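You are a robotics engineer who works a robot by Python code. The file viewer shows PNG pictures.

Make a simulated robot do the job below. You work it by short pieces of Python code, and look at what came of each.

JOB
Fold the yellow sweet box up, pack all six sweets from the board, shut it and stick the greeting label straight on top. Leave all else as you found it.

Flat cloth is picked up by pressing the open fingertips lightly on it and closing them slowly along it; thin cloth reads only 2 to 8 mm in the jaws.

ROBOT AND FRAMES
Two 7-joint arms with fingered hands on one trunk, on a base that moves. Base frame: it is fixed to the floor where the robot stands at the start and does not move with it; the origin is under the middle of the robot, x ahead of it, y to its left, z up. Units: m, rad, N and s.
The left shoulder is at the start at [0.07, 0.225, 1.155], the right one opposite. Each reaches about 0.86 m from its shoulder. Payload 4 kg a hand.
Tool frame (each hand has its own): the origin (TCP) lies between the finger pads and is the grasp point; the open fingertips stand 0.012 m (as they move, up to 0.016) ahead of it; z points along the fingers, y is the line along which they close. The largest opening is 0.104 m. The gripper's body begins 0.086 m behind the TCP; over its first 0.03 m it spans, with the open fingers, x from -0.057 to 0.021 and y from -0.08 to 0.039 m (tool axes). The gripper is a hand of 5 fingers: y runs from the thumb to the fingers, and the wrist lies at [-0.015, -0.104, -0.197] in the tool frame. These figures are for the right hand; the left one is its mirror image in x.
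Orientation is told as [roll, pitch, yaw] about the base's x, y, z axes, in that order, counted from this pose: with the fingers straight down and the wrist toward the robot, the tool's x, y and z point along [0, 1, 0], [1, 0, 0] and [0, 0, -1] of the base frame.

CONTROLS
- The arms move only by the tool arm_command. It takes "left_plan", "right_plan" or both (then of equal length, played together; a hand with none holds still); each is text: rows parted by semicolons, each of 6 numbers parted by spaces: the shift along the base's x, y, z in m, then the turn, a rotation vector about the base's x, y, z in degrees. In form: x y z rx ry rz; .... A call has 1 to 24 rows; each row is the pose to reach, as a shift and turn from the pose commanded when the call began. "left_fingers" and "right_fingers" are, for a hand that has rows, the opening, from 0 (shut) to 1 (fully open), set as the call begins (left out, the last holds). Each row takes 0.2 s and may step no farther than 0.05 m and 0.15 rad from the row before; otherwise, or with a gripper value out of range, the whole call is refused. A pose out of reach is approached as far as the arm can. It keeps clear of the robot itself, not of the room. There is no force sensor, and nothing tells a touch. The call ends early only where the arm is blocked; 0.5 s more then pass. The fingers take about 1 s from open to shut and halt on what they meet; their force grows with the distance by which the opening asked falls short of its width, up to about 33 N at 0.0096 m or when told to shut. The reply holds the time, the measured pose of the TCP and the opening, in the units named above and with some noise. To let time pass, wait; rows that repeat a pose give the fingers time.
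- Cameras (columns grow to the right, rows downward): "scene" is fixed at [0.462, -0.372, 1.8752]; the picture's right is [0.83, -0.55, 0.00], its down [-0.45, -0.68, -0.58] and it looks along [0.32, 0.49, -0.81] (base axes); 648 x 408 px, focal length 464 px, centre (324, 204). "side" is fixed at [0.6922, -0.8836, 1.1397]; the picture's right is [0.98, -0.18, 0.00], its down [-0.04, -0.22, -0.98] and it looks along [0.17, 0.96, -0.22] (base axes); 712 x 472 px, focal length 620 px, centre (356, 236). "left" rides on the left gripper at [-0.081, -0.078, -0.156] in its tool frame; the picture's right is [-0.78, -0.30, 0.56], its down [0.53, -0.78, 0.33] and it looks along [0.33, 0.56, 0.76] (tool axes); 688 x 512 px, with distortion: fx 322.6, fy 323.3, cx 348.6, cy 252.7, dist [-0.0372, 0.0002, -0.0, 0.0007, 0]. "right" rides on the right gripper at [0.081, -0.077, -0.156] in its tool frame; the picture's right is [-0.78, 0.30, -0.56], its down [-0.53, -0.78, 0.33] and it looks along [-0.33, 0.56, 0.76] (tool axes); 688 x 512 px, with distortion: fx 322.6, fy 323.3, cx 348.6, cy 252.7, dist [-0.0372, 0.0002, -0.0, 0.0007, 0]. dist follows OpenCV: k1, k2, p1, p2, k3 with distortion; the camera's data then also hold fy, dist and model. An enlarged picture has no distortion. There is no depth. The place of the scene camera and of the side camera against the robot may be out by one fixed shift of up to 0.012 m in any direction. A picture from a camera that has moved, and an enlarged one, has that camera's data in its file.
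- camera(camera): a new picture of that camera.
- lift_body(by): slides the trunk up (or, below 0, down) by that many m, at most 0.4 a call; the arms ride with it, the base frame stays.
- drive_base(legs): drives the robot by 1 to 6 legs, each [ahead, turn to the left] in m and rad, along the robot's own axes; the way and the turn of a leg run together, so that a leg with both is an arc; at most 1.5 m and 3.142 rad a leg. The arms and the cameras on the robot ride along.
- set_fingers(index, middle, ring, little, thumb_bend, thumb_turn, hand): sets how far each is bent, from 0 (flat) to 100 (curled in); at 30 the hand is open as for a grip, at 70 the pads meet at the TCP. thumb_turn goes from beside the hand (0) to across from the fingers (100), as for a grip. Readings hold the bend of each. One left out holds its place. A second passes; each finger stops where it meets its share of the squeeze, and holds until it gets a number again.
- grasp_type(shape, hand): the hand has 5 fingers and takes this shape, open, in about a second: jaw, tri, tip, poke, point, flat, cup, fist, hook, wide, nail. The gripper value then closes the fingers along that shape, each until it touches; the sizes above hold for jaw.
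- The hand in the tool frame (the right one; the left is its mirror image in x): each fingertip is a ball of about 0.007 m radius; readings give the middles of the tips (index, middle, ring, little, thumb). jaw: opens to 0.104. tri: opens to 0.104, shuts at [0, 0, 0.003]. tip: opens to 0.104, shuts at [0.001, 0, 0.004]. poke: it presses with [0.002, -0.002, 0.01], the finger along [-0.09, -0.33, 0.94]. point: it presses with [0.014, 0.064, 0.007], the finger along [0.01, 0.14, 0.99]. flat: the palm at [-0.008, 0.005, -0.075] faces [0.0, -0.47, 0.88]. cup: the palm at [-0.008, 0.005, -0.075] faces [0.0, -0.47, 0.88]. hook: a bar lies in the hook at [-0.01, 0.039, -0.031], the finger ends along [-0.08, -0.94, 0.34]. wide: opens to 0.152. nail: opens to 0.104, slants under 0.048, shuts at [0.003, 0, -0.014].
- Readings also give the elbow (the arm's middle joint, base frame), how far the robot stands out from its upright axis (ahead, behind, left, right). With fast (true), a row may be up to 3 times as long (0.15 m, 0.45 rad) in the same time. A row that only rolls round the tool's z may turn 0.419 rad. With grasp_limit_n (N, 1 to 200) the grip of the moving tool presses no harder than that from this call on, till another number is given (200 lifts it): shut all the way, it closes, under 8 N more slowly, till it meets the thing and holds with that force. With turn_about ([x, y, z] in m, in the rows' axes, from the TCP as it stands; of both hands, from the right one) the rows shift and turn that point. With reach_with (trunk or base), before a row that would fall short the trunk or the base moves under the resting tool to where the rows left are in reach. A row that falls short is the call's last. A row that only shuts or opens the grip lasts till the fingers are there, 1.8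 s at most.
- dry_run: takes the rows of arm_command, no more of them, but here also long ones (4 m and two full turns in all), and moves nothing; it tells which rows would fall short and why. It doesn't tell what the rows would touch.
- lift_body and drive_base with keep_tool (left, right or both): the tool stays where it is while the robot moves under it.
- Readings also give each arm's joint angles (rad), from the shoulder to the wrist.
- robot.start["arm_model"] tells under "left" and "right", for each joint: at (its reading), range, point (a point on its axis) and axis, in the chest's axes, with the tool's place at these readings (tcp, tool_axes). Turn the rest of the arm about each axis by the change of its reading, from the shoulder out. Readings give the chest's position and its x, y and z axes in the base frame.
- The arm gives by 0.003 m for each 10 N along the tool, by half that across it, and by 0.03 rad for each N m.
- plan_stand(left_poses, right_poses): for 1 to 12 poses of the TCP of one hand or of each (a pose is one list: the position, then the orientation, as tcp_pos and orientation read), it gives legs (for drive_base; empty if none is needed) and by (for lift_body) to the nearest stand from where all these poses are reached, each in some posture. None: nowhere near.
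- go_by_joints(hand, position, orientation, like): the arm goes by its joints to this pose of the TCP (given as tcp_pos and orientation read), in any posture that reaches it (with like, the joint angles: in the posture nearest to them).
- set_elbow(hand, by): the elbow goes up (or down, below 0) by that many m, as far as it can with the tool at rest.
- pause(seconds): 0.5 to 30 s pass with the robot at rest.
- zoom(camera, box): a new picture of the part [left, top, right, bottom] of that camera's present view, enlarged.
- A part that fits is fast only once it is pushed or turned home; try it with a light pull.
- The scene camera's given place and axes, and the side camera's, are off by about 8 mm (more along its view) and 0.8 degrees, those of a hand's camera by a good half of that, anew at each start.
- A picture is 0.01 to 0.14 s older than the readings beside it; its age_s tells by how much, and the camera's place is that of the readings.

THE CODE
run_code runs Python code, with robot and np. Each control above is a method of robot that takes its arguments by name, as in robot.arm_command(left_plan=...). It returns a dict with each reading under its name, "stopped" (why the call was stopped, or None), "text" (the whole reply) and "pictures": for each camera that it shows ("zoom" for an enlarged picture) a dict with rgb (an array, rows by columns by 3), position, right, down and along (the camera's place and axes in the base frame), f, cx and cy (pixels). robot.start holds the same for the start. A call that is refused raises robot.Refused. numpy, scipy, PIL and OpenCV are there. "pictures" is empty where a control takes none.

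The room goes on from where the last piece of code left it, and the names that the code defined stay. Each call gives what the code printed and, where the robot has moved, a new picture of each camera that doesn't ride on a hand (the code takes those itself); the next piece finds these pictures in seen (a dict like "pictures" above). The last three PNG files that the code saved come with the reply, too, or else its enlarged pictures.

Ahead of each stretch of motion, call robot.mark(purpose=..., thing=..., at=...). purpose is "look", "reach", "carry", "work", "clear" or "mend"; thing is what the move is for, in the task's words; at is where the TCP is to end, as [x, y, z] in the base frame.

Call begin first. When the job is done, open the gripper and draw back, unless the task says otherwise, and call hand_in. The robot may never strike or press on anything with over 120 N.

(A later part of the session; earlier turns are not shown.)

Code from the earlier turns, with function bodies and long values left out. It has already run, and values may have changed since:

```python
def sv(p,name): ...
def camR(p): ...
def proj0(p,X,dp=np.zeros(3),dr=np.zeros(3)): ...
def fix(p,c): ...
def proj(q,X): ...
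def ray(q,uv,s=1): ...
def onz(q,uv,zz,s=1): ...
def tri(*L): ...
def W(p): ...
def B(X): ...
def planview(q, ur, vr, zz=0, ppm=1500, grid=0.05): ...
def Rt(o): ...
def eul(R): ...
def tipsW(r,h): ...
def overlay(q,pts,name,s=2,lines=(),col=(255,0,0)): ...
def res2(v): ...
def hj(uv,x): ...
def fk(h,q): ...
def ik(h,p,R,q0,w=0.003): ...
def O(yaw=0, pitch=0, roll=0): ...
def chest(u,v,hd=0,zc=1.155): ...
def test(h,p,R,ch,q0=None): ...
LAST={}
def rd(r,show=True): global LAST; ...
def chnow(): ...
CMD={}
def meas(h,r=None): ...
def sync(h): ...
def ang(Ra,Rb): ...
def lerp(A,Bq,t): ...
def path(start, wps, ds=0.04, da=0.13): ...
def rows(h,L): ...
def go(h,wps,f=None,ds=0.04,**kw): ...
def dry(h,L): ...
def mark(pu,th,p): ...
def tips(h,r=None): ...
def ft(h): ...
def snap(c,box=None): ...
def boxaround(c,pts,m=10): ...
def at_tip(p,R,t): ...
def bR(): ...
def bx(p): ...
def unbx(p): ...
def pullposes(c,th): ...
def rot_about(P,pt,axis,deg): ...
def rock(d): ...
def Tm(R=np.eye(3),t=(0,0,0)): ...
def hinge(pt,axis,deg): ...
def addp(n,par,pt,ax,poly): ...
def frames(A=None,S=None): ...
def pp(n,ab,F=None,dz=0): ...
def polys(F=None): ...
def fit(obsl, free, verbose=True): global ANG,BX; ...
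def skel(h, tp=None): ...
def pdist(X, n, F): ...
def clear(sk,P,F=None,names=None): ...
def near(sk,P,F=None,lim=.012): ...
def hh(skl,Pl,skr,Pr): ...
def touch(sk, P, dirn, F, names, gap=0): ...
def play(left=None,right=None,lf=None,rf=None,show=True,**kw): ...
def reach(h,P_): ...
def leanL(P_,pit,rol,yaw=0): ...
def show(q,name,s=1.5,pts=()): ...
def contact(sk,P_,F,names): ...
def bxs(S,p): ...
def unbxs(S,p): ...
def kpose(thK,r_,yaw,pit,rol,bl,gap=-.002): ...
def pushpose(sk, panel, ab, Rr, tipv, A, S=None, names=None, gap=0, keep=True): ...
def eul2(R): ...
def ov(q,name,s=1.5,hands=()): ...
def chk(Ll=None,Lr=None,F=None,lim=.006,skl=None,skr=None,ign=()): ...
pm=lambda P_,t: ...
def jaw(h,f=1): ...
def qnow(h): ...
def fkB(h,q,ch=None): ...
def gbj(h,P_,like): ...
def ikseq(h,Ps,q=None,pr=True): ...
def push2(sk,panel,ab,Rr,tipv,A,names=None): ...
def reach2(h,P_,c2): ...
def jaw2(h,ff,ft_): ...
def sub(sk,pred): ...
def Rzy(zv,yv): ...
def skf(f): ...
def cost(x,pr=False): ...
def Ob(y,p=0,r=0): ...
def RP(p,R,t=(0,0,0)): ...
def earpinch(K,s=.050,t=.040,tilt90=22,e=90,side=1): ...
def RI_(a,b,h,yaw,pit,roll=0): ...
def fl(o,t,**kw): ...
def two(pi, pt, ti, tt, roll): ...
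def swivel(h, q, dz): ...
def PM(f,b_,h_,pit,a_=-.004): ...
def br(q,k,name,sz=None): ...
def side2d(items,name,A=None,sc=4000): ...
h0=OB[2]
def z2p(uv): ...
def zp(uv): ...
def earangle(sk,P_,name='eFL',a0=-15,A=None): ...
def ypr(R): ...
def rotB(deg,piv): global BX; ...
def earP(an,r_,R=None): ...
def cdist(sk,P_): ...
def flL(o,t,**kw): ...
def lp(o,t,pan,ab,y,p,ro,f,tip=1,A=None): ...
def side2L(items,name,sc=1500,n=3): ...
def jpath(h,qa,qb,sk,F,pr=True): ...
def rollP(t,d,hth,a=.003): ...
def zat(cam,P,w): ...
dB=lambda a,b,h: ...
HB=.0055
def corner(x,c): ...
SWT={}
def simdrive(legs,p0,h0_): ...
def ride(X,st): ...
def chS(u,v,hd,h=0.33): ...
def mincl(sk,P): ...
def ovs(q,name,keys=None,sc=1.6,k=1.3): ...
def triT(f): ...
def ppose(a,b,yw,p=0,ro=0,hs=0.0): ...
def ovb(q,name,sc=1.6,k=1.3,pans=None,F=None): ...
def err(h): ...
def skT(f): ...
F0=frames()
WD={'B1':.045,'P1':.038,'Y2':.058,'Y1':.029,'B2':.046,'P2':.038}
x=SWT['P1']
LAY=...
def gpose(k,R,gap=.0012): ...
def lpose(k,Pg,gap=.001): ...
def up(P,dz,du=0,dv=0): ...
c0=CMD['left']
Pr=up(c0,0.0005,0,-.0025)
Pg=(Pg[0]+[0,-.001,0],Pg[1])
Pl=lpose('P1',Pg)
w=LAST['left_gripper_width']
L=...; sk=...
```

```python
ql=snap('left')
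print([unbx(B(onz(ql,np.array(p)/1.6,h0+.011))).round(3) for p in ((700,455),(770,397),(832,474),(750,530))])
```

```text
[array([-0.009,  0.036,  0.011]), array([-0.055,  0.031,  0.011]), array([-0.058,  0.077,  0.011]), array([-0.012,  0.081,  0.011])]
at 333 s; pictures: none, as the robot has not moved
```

```python
Pl=(Pl[0]+[.001,0,.001],Pl[1])
r=go('left',[(up(Pl,.05,-.002,-.002)[0],Pl[1],.025),(up(Pl,.012)[0],Pl[1],.02),(Pl[0],Pl[1],.006)],show=False); print('err',err('left').round(4))
br(snap('left'),1.4,'a.png',(1100,819))
mark('clear','first pink sweet',up(Pl,.1)[0])
Pr=up(Pl,0,0,-.001)
r=play(left=[Pr,Pr],lf=.45,show=False); print(LAST['left_gripper_width'])
r=go('left',[(up(Pr,.02,-.002,-.002)[0],None,.02),(up(Pr,.09,-.012,-.006)[0],None,.04)],show=False)
Pg=gpose('Y2',O(23.3,0,0),.0015); print(Pg[0])
L=path(CMD['left'],[((.125,.085,.125),O(-62,0,5)),((.165,.215,.125),O(-25,0,0)),((.27,.272,.10),O(10)),up(Pg,.045)],.045,.14)
sk=skT(.72); print(len(L),[ (i,near(sk,P_,F0,.025)) for i,P_ in enumerate(L) if near(sk,P_,F0,.025)])
ikseq('left',L[::2]); dry('left',L)
br(snap('left'),1.4,'b.png',(1100,819))
```

```text
err [ 0.0005 -0.0002  0.0011]
0.0467
[0.3476 0.2929 0.0182]
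16 []
   [ 1.12  1.67 -1.2   1.96  1.81 -0.95 -0.7 ] 0.0 [-0.1   0.31  0.35] 0.389
   [ 1.14  1.87 -1.28  2.03  1.88 -0.82 -0.63] 0.0 [-0.15  0.34  0.37] 0.371
   [ 1.14  2.01 -1.34  2.02  1.92 -0.74 -0.53] 0.0 [-0.19  0.35  0.39] 0.374
   [ 1.11  2.06 -1.36  1.95  1.9  -0.68 -0.38] 0.0 [-0.21  0.35  0.4 ] 0.393
   [ 1.07  2.09 -1.36  1.85  1.87 -0.64 -0.2 ] 0.0 [-0.21  0.35  0.41] 0.416
   [ 0.98  2.   -1.31  1.75  1.65 -0.62  0.17] 0.0001 [-0.18  0.34  0.4 ] 0.442
   [ 0.95  1.89 -1.26  1.61  1.43 -0.69  0.52] 0.0001 [-0.15  0.33  0.39] 0.472
   [ 0.96  1.67 -1.21  1.35  1.27 -0.81  0.72] 0.0 [-0.09  0.31  0.35] 0.525
dry left 16 every row is in reach
at 337 s; pictures: scene, side, a.png, b.png
```

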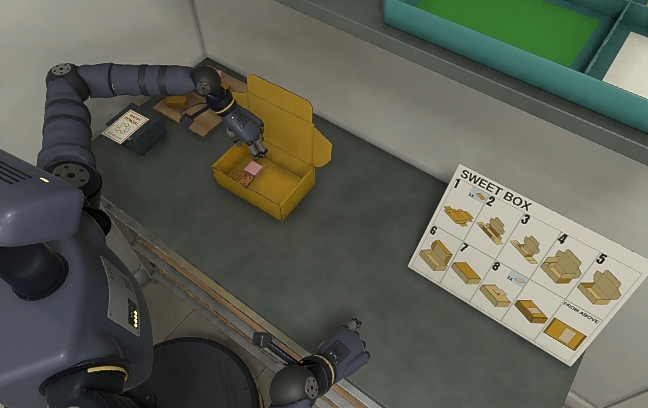

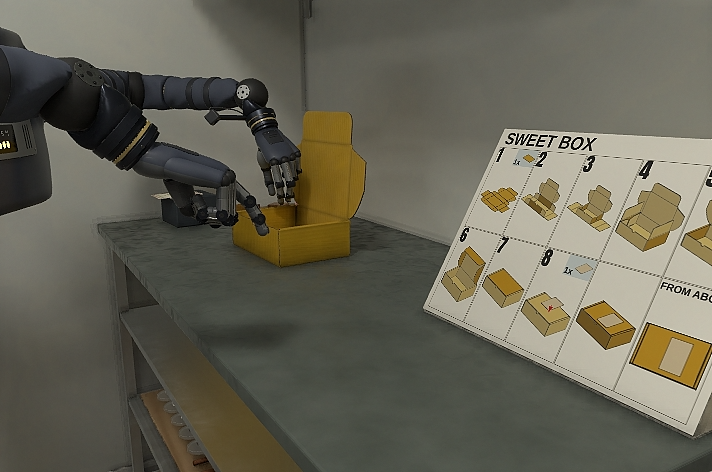

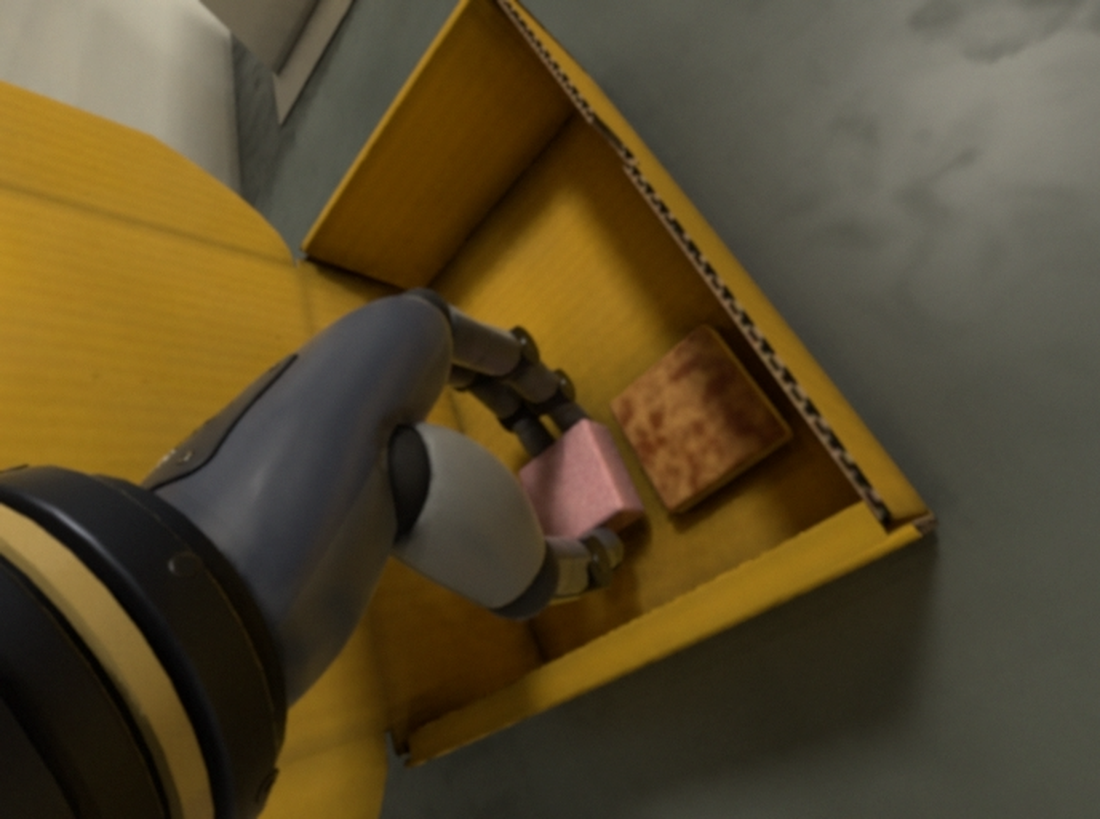

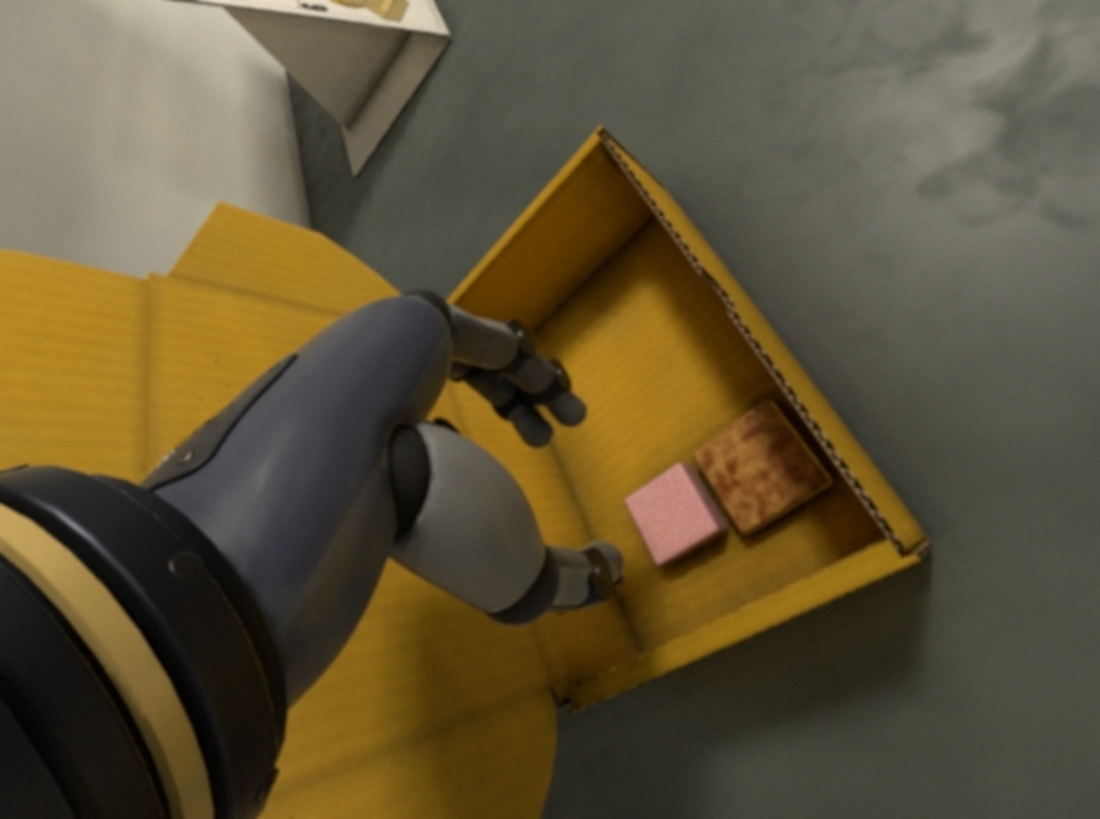

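```python
print([unbx(B(onz(snap('left'),np.array(p)/1.6,h0+.016))).round(3) for p in ((627,499),(678,463),(711,527),(657,565))])
mark('reach','first yellow sweet',Pg[0])
r=play(left=L,lf=.71); ovs(snap('left'),'a.png',['Y2','Y1','B2','P2'])
```

```text
[array([0.035, 0.035, 0.016]), array([-0.002,  0.034,  0.016]), array([-0.001,  0.07 ,  0.016]), array([0.036, 0.073, 0.016])]
t 341.7 stopped: None chest [-0.437 -0.127  0.332]
  left [0.3473 0.2929 0.0636] ypr [23.2 -0.1  0.1] w 0.0735 q [ 0.94  1.52 -1.13  1.12  1.19 -0.87  0.74] el [-0.06  0.29  0.31]
  right [-0.1396 -0.5395  0.1388] ypr [-6.2  9.9  0.2] w 0.0963 q [ 1.82  1.24 -1.91  2.34  0.94 -0.84  0.92] el [-0.55 -0.68  0.36]
  err left [-0.0003 -0.      0.0004] [ 0.1  0.2 -0.1]
at 342 s; pictures: scene, side, a.png
```

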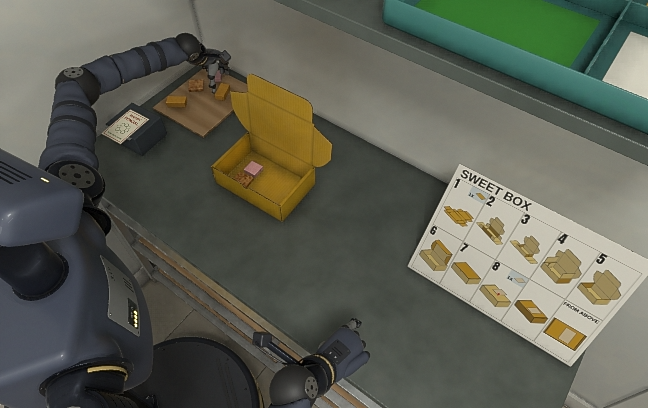

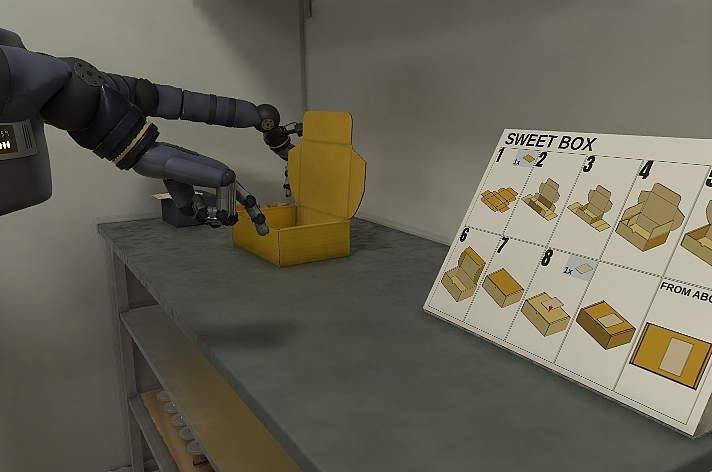

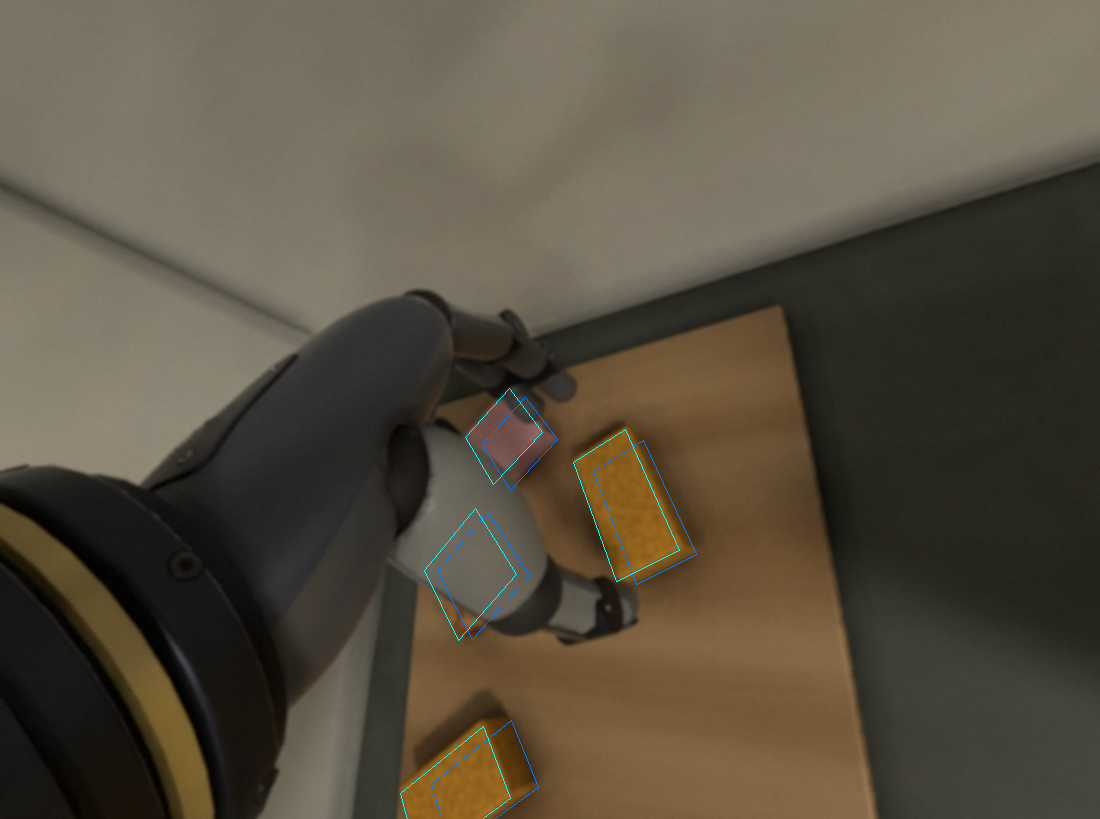

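```python
def pick(k,Pg,via,off=(-.008,0)):
    r=go('left',[(up(Pg,.012)[0],Pg[1],.017),(Pg[0],Pg[1],.007)],show=False); print('err',err('left').round(4),play.ok)
    if not play.ok: return None
    Pm=meas('left'); Pl=lpose(k,Pm)
    mark('carry',NAME[k],Pl[0])
    r=play(left=[Pg],lf=0,grasp_limit_n=5,show=False); w=LAST['left_gripper_width']; print('w',w); ft('left')
    br(zat('left',Pg[0],220),1.4,'a.png')
    if abs(w-WD[k])>.005: print('odd width'); return Pl
    L=path(Pg,[(up(Pg,.012)[0],None,.012),(up(Pg,.04,-.008,-.004)[0],None,.03)]+via+[up(Pl,.095,*off)],.045)
    sk=skT(WD[k]/.104); bad=[(i,near(sk,P_,F0,.015)) for i,P_ in enumerate(L[3:]) if near(sk,P_,F0,.015)]; print(len(L),bad)
    if any(v[0]<.004 for _,d in bad for v in d.values()): print('too near'); return Pl
    r=play(left=L); ovb(snap('left'),'b.png',pans=['F','K','iL','iR']); return Pl
NAME={'Y2':'first yellow sweet','Y1':'second yellow sweet','B2':'second brown sweet','P2':'second pink sweet'}
Pg=(Pg[0]+[.0012,.0003,0],Pg[1])
Pl=pick('Y2',Pg,[((.20,.225,.11),O(15)),((.135,.13,.118),O(9)),((.135,-.04,.118),O(4))],(-.004,.003))
```

```text
err [-0.0016  0.0003  0.0017] True
w 0.0574
left tri [48.0, 48.0, 96.0, 97.0, 48.0, 100.0] [[-0.0095, 0.0343, 0.004], [0.0095, 0.0349, 0.0038], [0.0245, -0.0068, -0.0571], [0.0358, -0.0078, -0.0623], [-0.0002, -0.0373, 0.0028]]
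16 []
t 348.7 stopped: None chest [-0.436 -0.125  0.332]
  left [ 0.1541 -0.1347  0.1122] ypr [ 3.2 -0.   0.1] w 0.055 q [ 1.08  1.04 -1.07  2.13  0.74 -1.74  1.49] el [0.02 0.18 0.25]
  right [-0.1394 -0.5389  0.139 ] ypr [-6.2  9.9  0.2] w 0.0963 q [ 1.82  1.24 -1.91  2.34  0.93 -0.84  0.93] el [-0.55 -0.68  0.36]
  err left [-0.001   0.0006  0.0018] [0.1 0.  0.3]
at 349 s; pictures: scene, side, a.png, b.png
```

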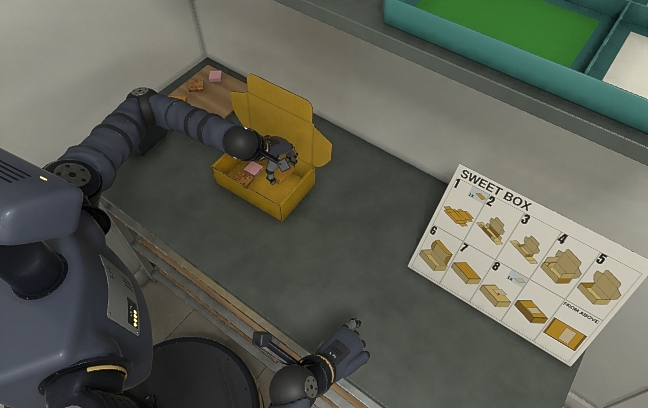

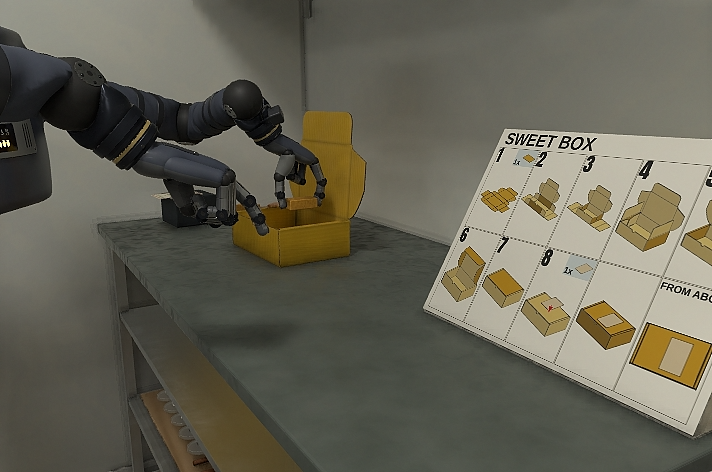

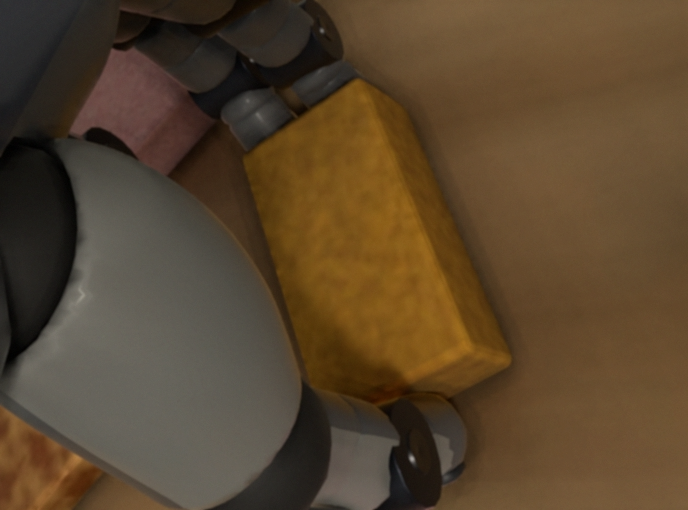

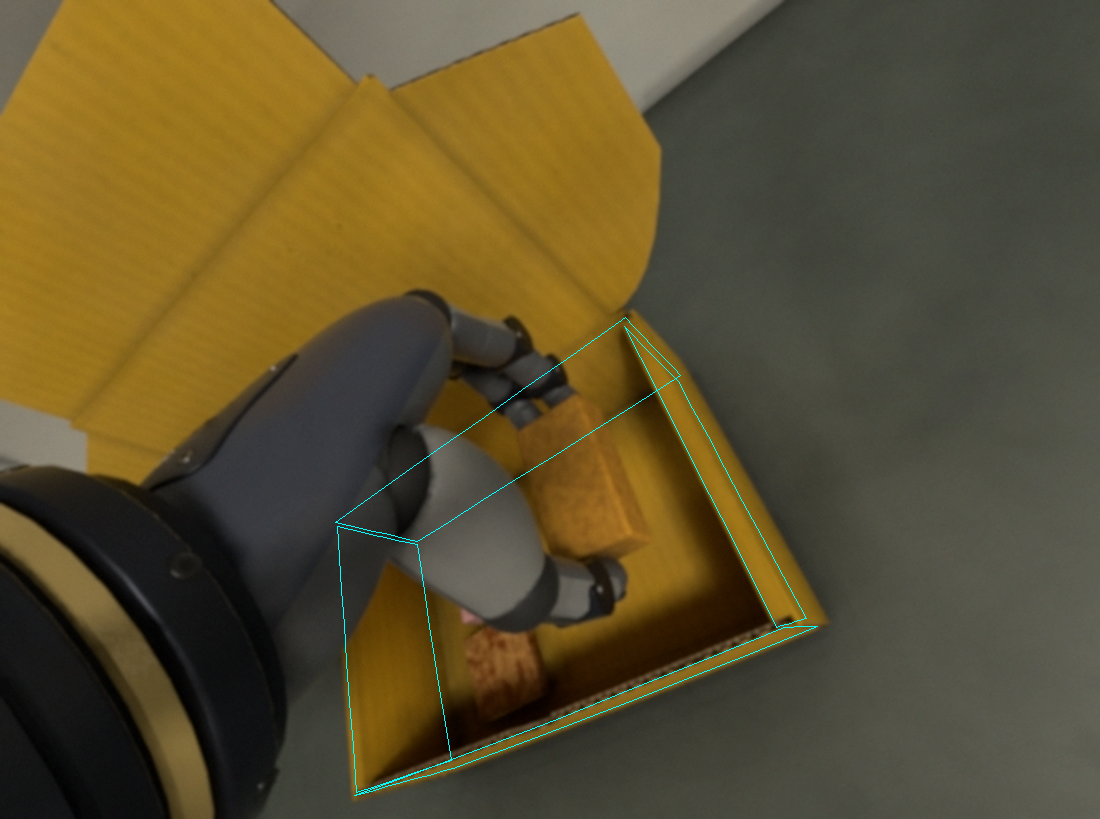

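```python
def place(k,Pl,off=(-.008,0),dr=(0,0)):
    r=go('left',[(up(Pl,.05,off[0]/3,off[1]/3)[0],Pl[1],.025),(up(Pl,.012)[0],Pl[1],.02),(Pl[0],Pl[1],.006)],show=False); print('err',err('left').round(4),play.ok, LAST['left_gripper_width'])
    br(snap('left'),1.4,'a.png',(1100,819))
    if not play.ok: return
    mark('clear',NAME[k],up(Pl,.1)[0])
    Pr=up(Pl,0,*dr)
    r=play(left=[Pr,Pr],lf=(WD[k]+.0075)/.104,show=False); print(LAST['left_gripper_width'])
    r=go('left',[(up(Pr,.02,off[0]/4,off[1]/4)[0],None,.02),(up(Pr,.09,*off)[0],None,.04)],show=False)
    ovb(snap('left'),'b.png',pans=['F','K','iL','iR'])
place('Y2',up(Pl,-.0005,0,.0005),(-.004,.003))
def ext(sk,P_):
    X=P_[0]+sk[0]@P_[1].T; return 'max u',round((X[:,0]+sk[1]).max(),3),'max v',round((X[:,1]+sk[1]).max(),3)
for k,R,f in (('Y1',O(36,-8),.45),('B2',O(43,0),.58),('P2',O(39,4),.5)):
    P_=gpose(k,R); print(k,P_[0].round(4),ext(skT(f),P_),reach('left',P_))
```

```text
err [-0.0004  0.0002 -0.0001] True 0.0553
0.0659
Y1 [0.2245 0.376  0.0209] ('max u', np.float64(0.277), 'max v', np.float64(0.444)) 0.53
B2 [0.3194 0.3875 0.0179] ('max u', np.float64(0.368), 'max v', np.float64(0.447)) 0.588
P2 [0.3905 0.3678 0.0188] ('max u', np.float64(0.437), 'max v', np.float64(0.425)) 0.628
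at 353 s; pictures: scene, side, a.png, b.png
```

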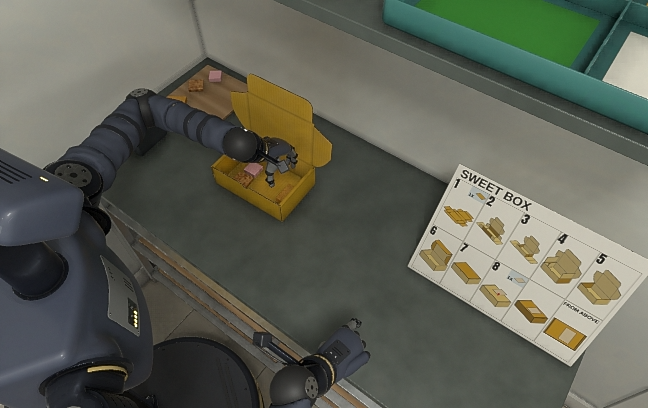

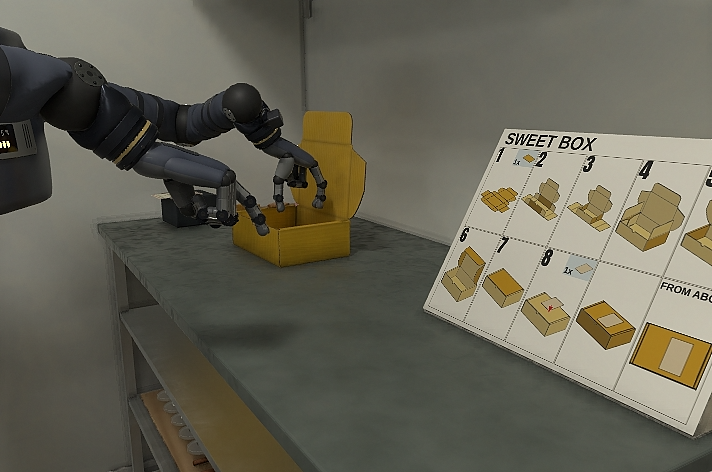

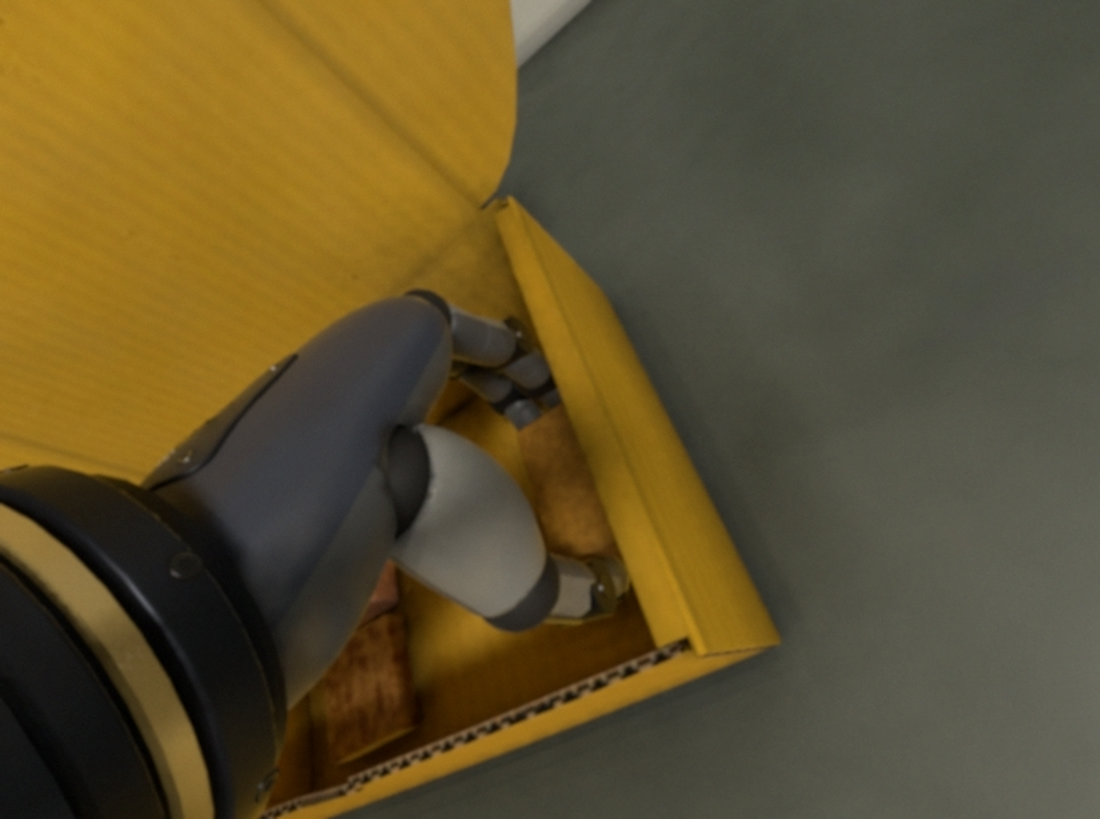

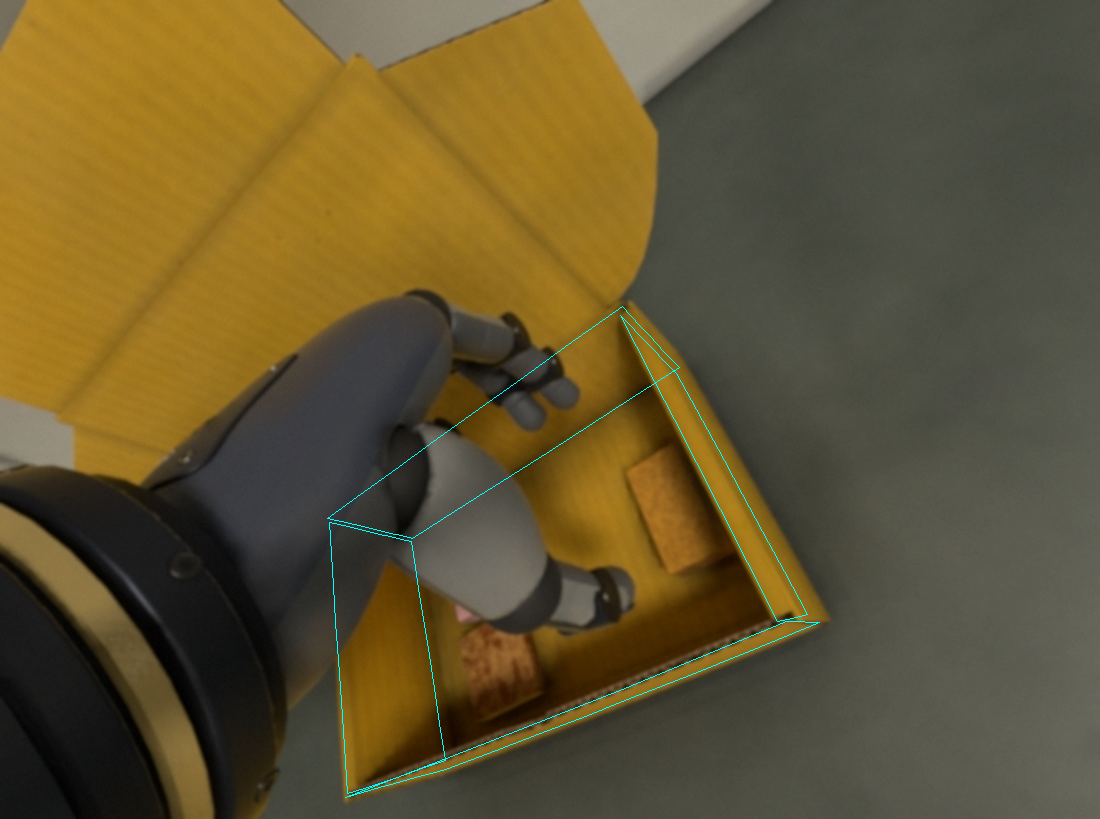

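```python
print([unbx(B(onz(snap('left'),np.array(p)/1.6,h0+.019))).round(3) for p in ((627,470),(672,445),(668,572),(712,548))])
def goto(k,Pg,f,via):
    L=path(CMD['left'],via+[up(Pg,.045)],.045,.14)
    sk=skT(f); bad=[ (i,near(sk,P_,F0,.015)) for i,P_ in enumerate(L) if near(sk,P_,F0,.015)]; print(len(L),bad)
    if any(v[0]<.004 for _,d in bad for v in d.values()): print('too near'); return
    mark('reach',NAME[k],Pg[0])
    r=play(left=L,lf=f); ovs(snap('left'),'a.png',[n for n in SWT if n not in DONE])
DONE=['B1','P1','Y2']
Pg=gpose('Y1',O(36,-8),.001)
goto('Y1',Pg,.45,[((.135,-.05,.118),O(6)),((.135,.14,.122),O(18,-3)),((.19,.30,.105),O(31,-7))])
```

```text
[array([ 0.025, -0.068,  0.019]), array([ 0.024, -0.096,  0.019]), array([-0.032, -0.067,  0.019]), array([-0.031, -0.091,  0.019])]
14 []
t 356.5 stopped: None chest [-0.438 -0.127  0.332]
  left [0.2243 0.3754 0.0677] ypr [36.1 -8.   0.2] w 0.0472 q [ 0.91  1.85 -1.34  1.36  1.43 -0.84  0.88] el [-0.14  0.33  0.38]
  right [-0.1397 -0.5398  0.1387] ypr [-6.2  9.9  0.2] w 0.0963 q [ 1.82  1.24 -1.91  2.34  0.92 -0.84  0.93] el [-0.55 -0.68  0.36]
  err left [-0.0003 -0.0006  0.002 ] [0.2 0.1 0.1]
at 357 s; pictures: scene, side, a.png
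```

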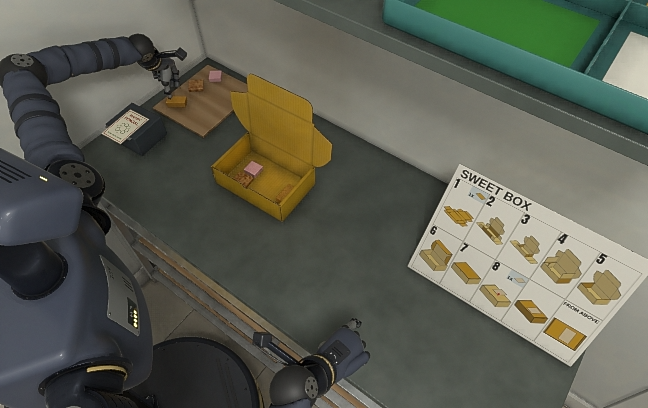

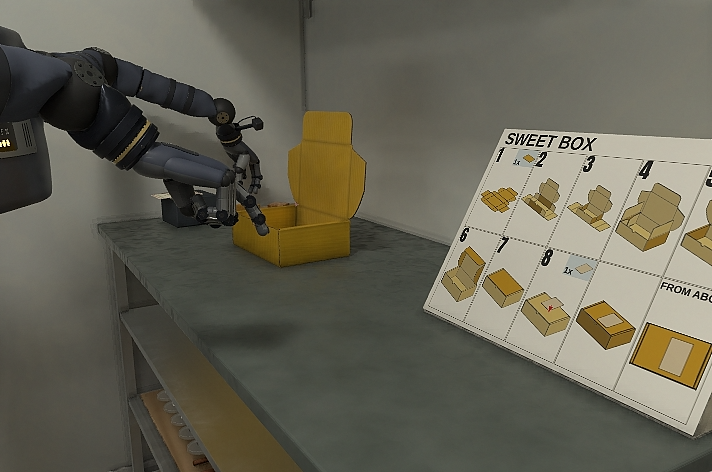

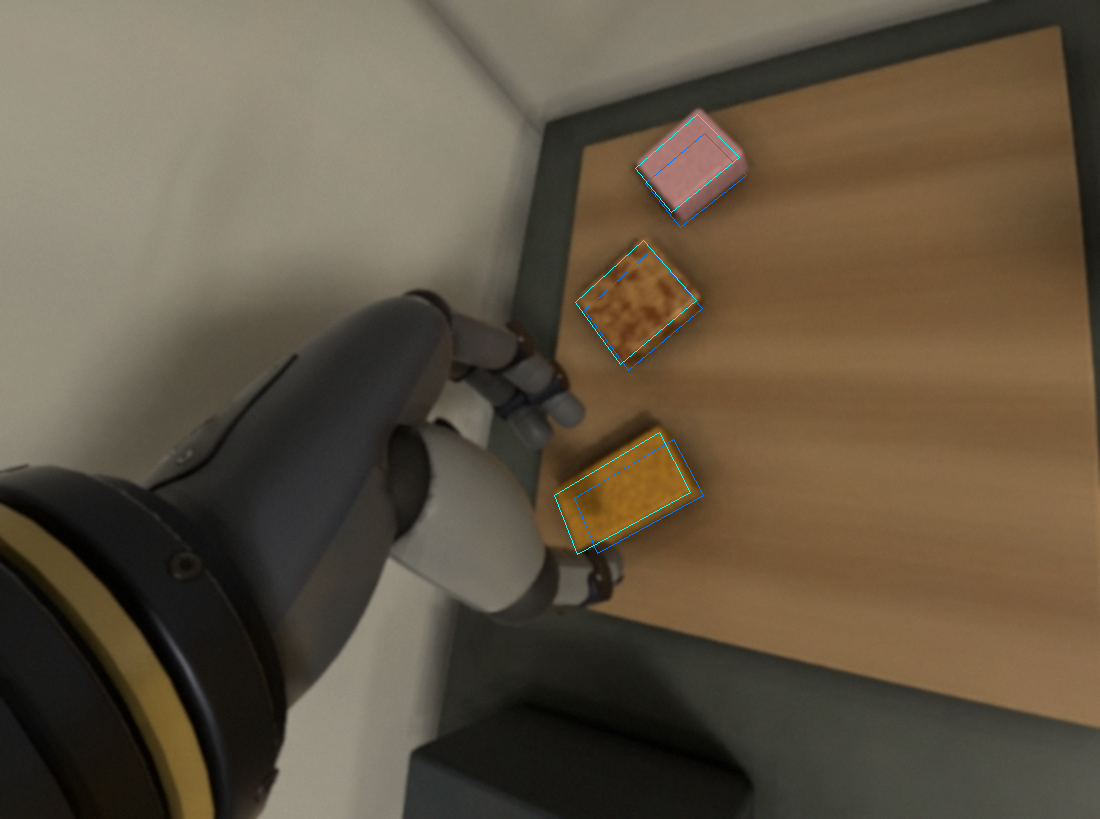

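```python
SWT['Y1'][:2]+=[.001,.001]; Pg=gpose('Y1',O(36,-8),.0005)
LAY['Y1']=(-.034,-.001,0,-14,0)
Pl=pick('Y1',Pg,[((.185,.29,.10),O(28,-9)),((.135,.13,.118),O(15,-11))],(0.002,0))
```

```text
err [-0.0008  0.0012  0.0015] True
w 0.0288
left tri [59.0, 59.0, 96.0, 97.0, 59.0, 100.0] [[-0.0085, 0.0213, 0.004], [0.0086, 0.0214, 0.0042], [0.0251, -0.0066, -0.0572], [0.0361, -0.0082, -0.0631], [0.0, -0.0228, 0.0024]]
14 []
t 362.4 stopped: None chest [-0.437 -0.128  0.331]
  left [ 0.1269 -0.058   0.1145] ypr [  2.9 -13.8   0. ] w 0.0291 q [ 1.04  1.32 -0.97  2.15  1.11 -1.63  1.36] el [-0.02  0.25  0.29]
  right [-0.1395 -0.539   0.1391] ypr [-6.2  9.9  0.2] w 0.0963 q [ 1.83  1.24 -1.91  2.34  0.94 -0.84  0.92] el [-0.55 -0.68  0.36]
  err left [-0.0004  0.0012  0.0008] [ 0.  -0.2 -0. ]
at 362 s; pictures: scene, side, a.png, b.png
```

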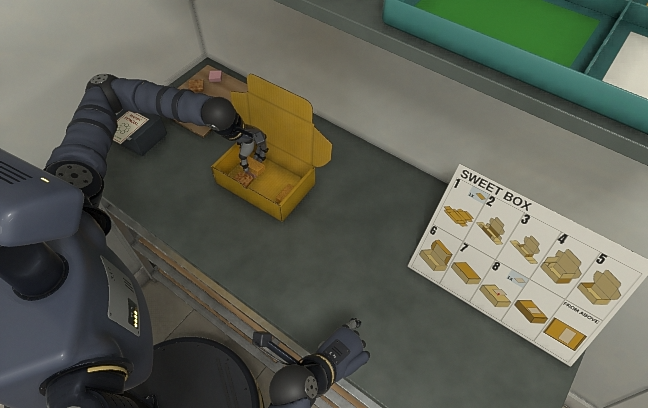

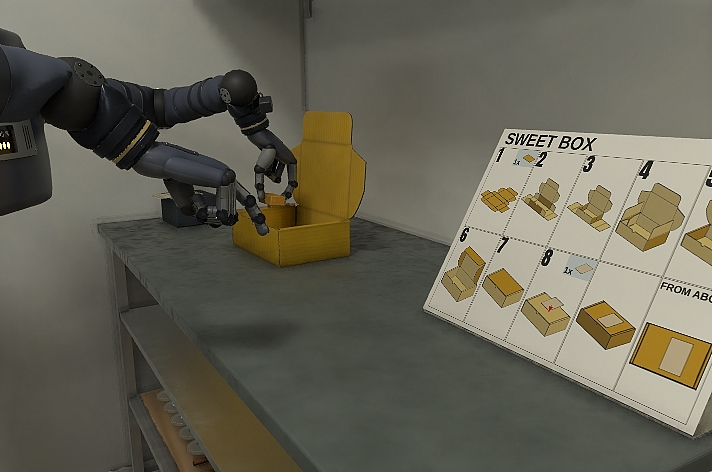

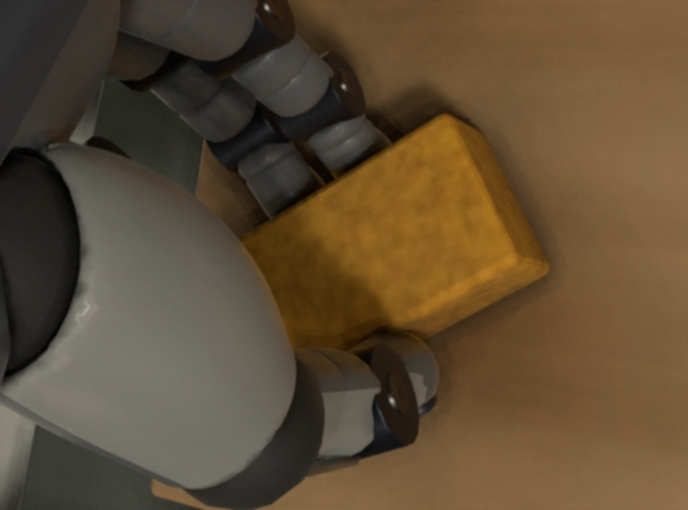

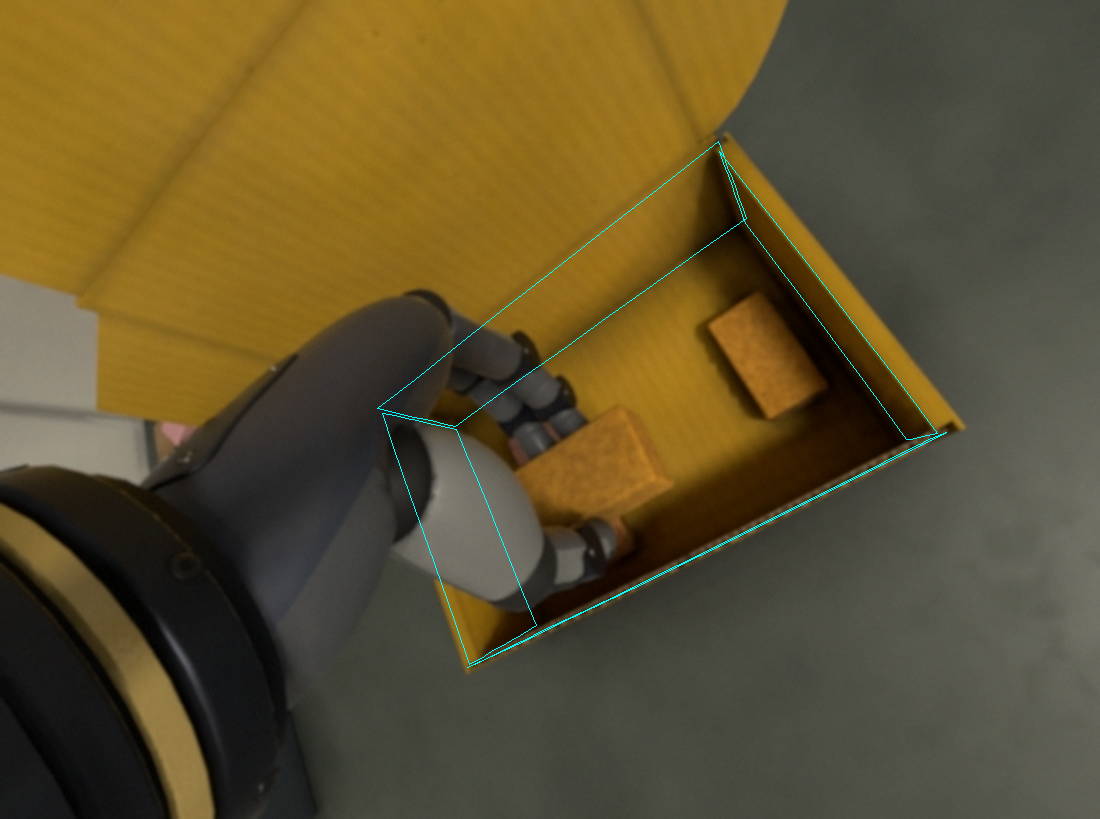

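```python
place('Y1',up(Pl,-.0005,0,-.002),(0.003,0))
DONE.append('Y1')
br(snap('scene',[190,110,350,230]),1.2,'c.png')
```

```text
err [-0.0018  0.0006  0.    ] True 0.0291
0.0351
at 367 s; pictures: scene, side, a.png, b.png, c.png
```

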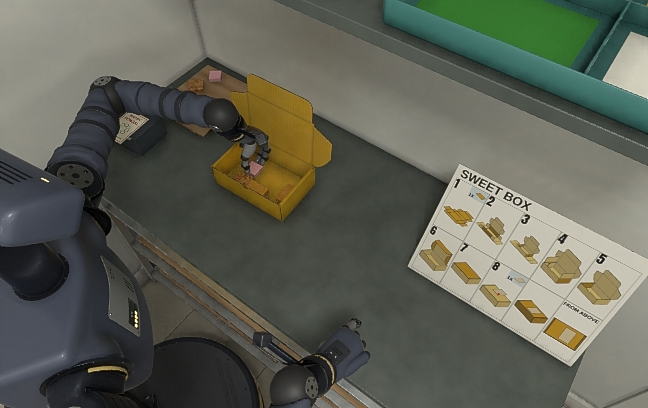

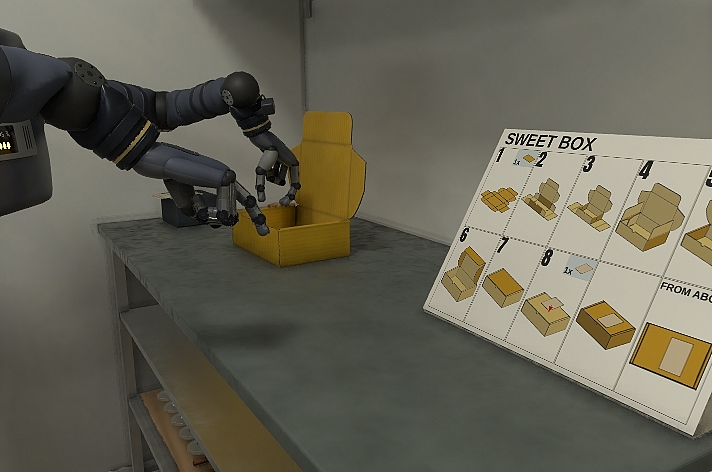

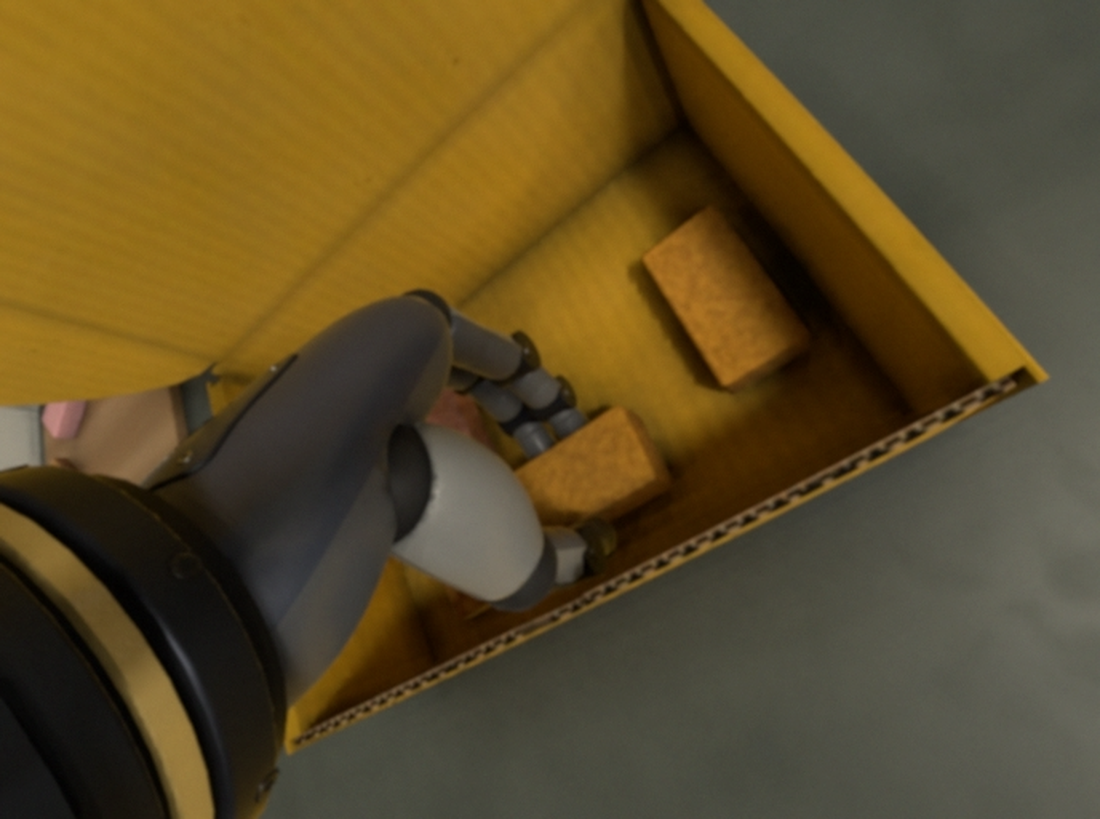

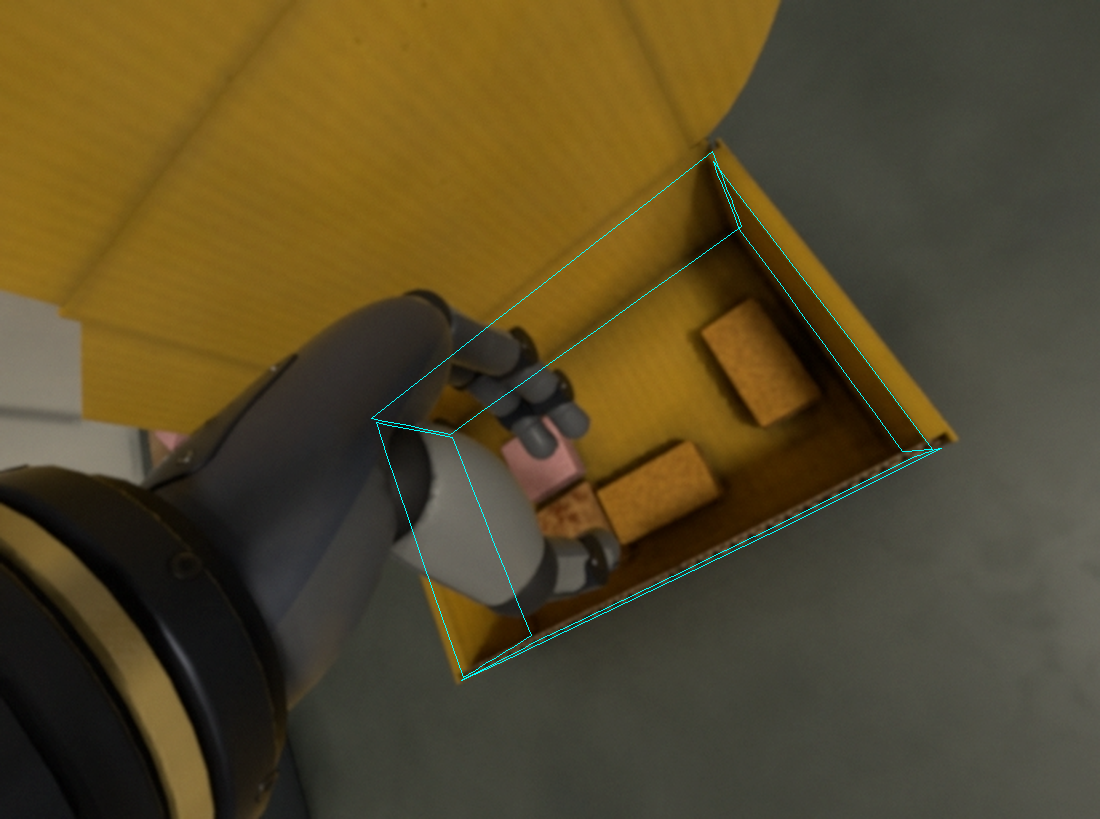

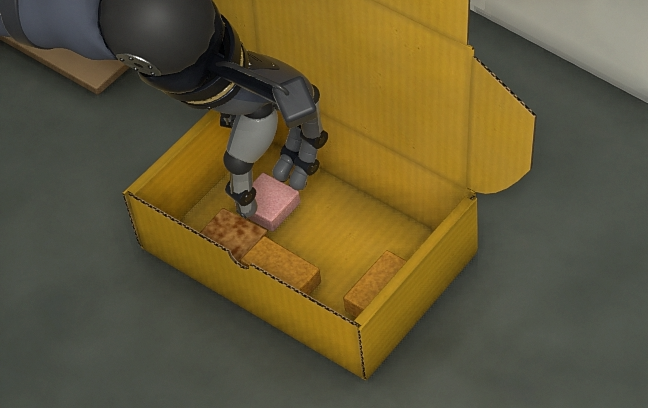

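```python
ql=snap('left')
print('Y1',[unbx(B(onz(ql,np.array(p)/1.6,h0+.019))).round(3) for p in ((597,489),(688,440),(710,490),(622,543))])
print('Y2',[unbx(B(onz(ql,np.array(p)/1.6,h0+.019))).round(3) for p in ((702,332),(748,298),(812,390),(760,424))])
Pg=gpose('B2',O(43,0),.0005)
goto('B2',Pg,.585,[((.135,.12,.12),O(18,-6)),((.20,.265,.11),O(33,-2)),((.285,.36,.09),O(41,0))])
```

```text
Y1 [array([-0.017,  0.025,  0.019]), array([-0.018, -0.032,  0.019]), array([-0.046, -0.029,  0.019]), array([-0.048,  0.026,  0.019])]
Y2 [array([ 0.027, -0.067,  0.019]), array([ 0.029, -0.095,  0.019]), array([-0.028, -0.095,  0.019]), array([-0.03 , -0.067,  0.019])]
14 []
t 370.1 stopped: None chest [-0.437 -0.127  0.332]
  left [0.3182 0.3896 0.0661] ypr [42.9  0.2 -0.1] w 0.06 q [ 0.86  1.57 -1.13  1.01  1.19 -0.9   0.96] el [-0.07  0.3   0.32]
  right [-0.1397 -0.5396  0.1388] ypr [-6.2 10.   0.2] w 0.0963 q [ 1.82  1.24 -1.91  2.34  0.93 -0.84  0.93] el [-0.55 -0.68  0.36]
  err left [-0.0013  0.0021  0.0039] [ 0.1 -0.2 -0.1]
at 370 s; pictures: scene, side, a.png
```

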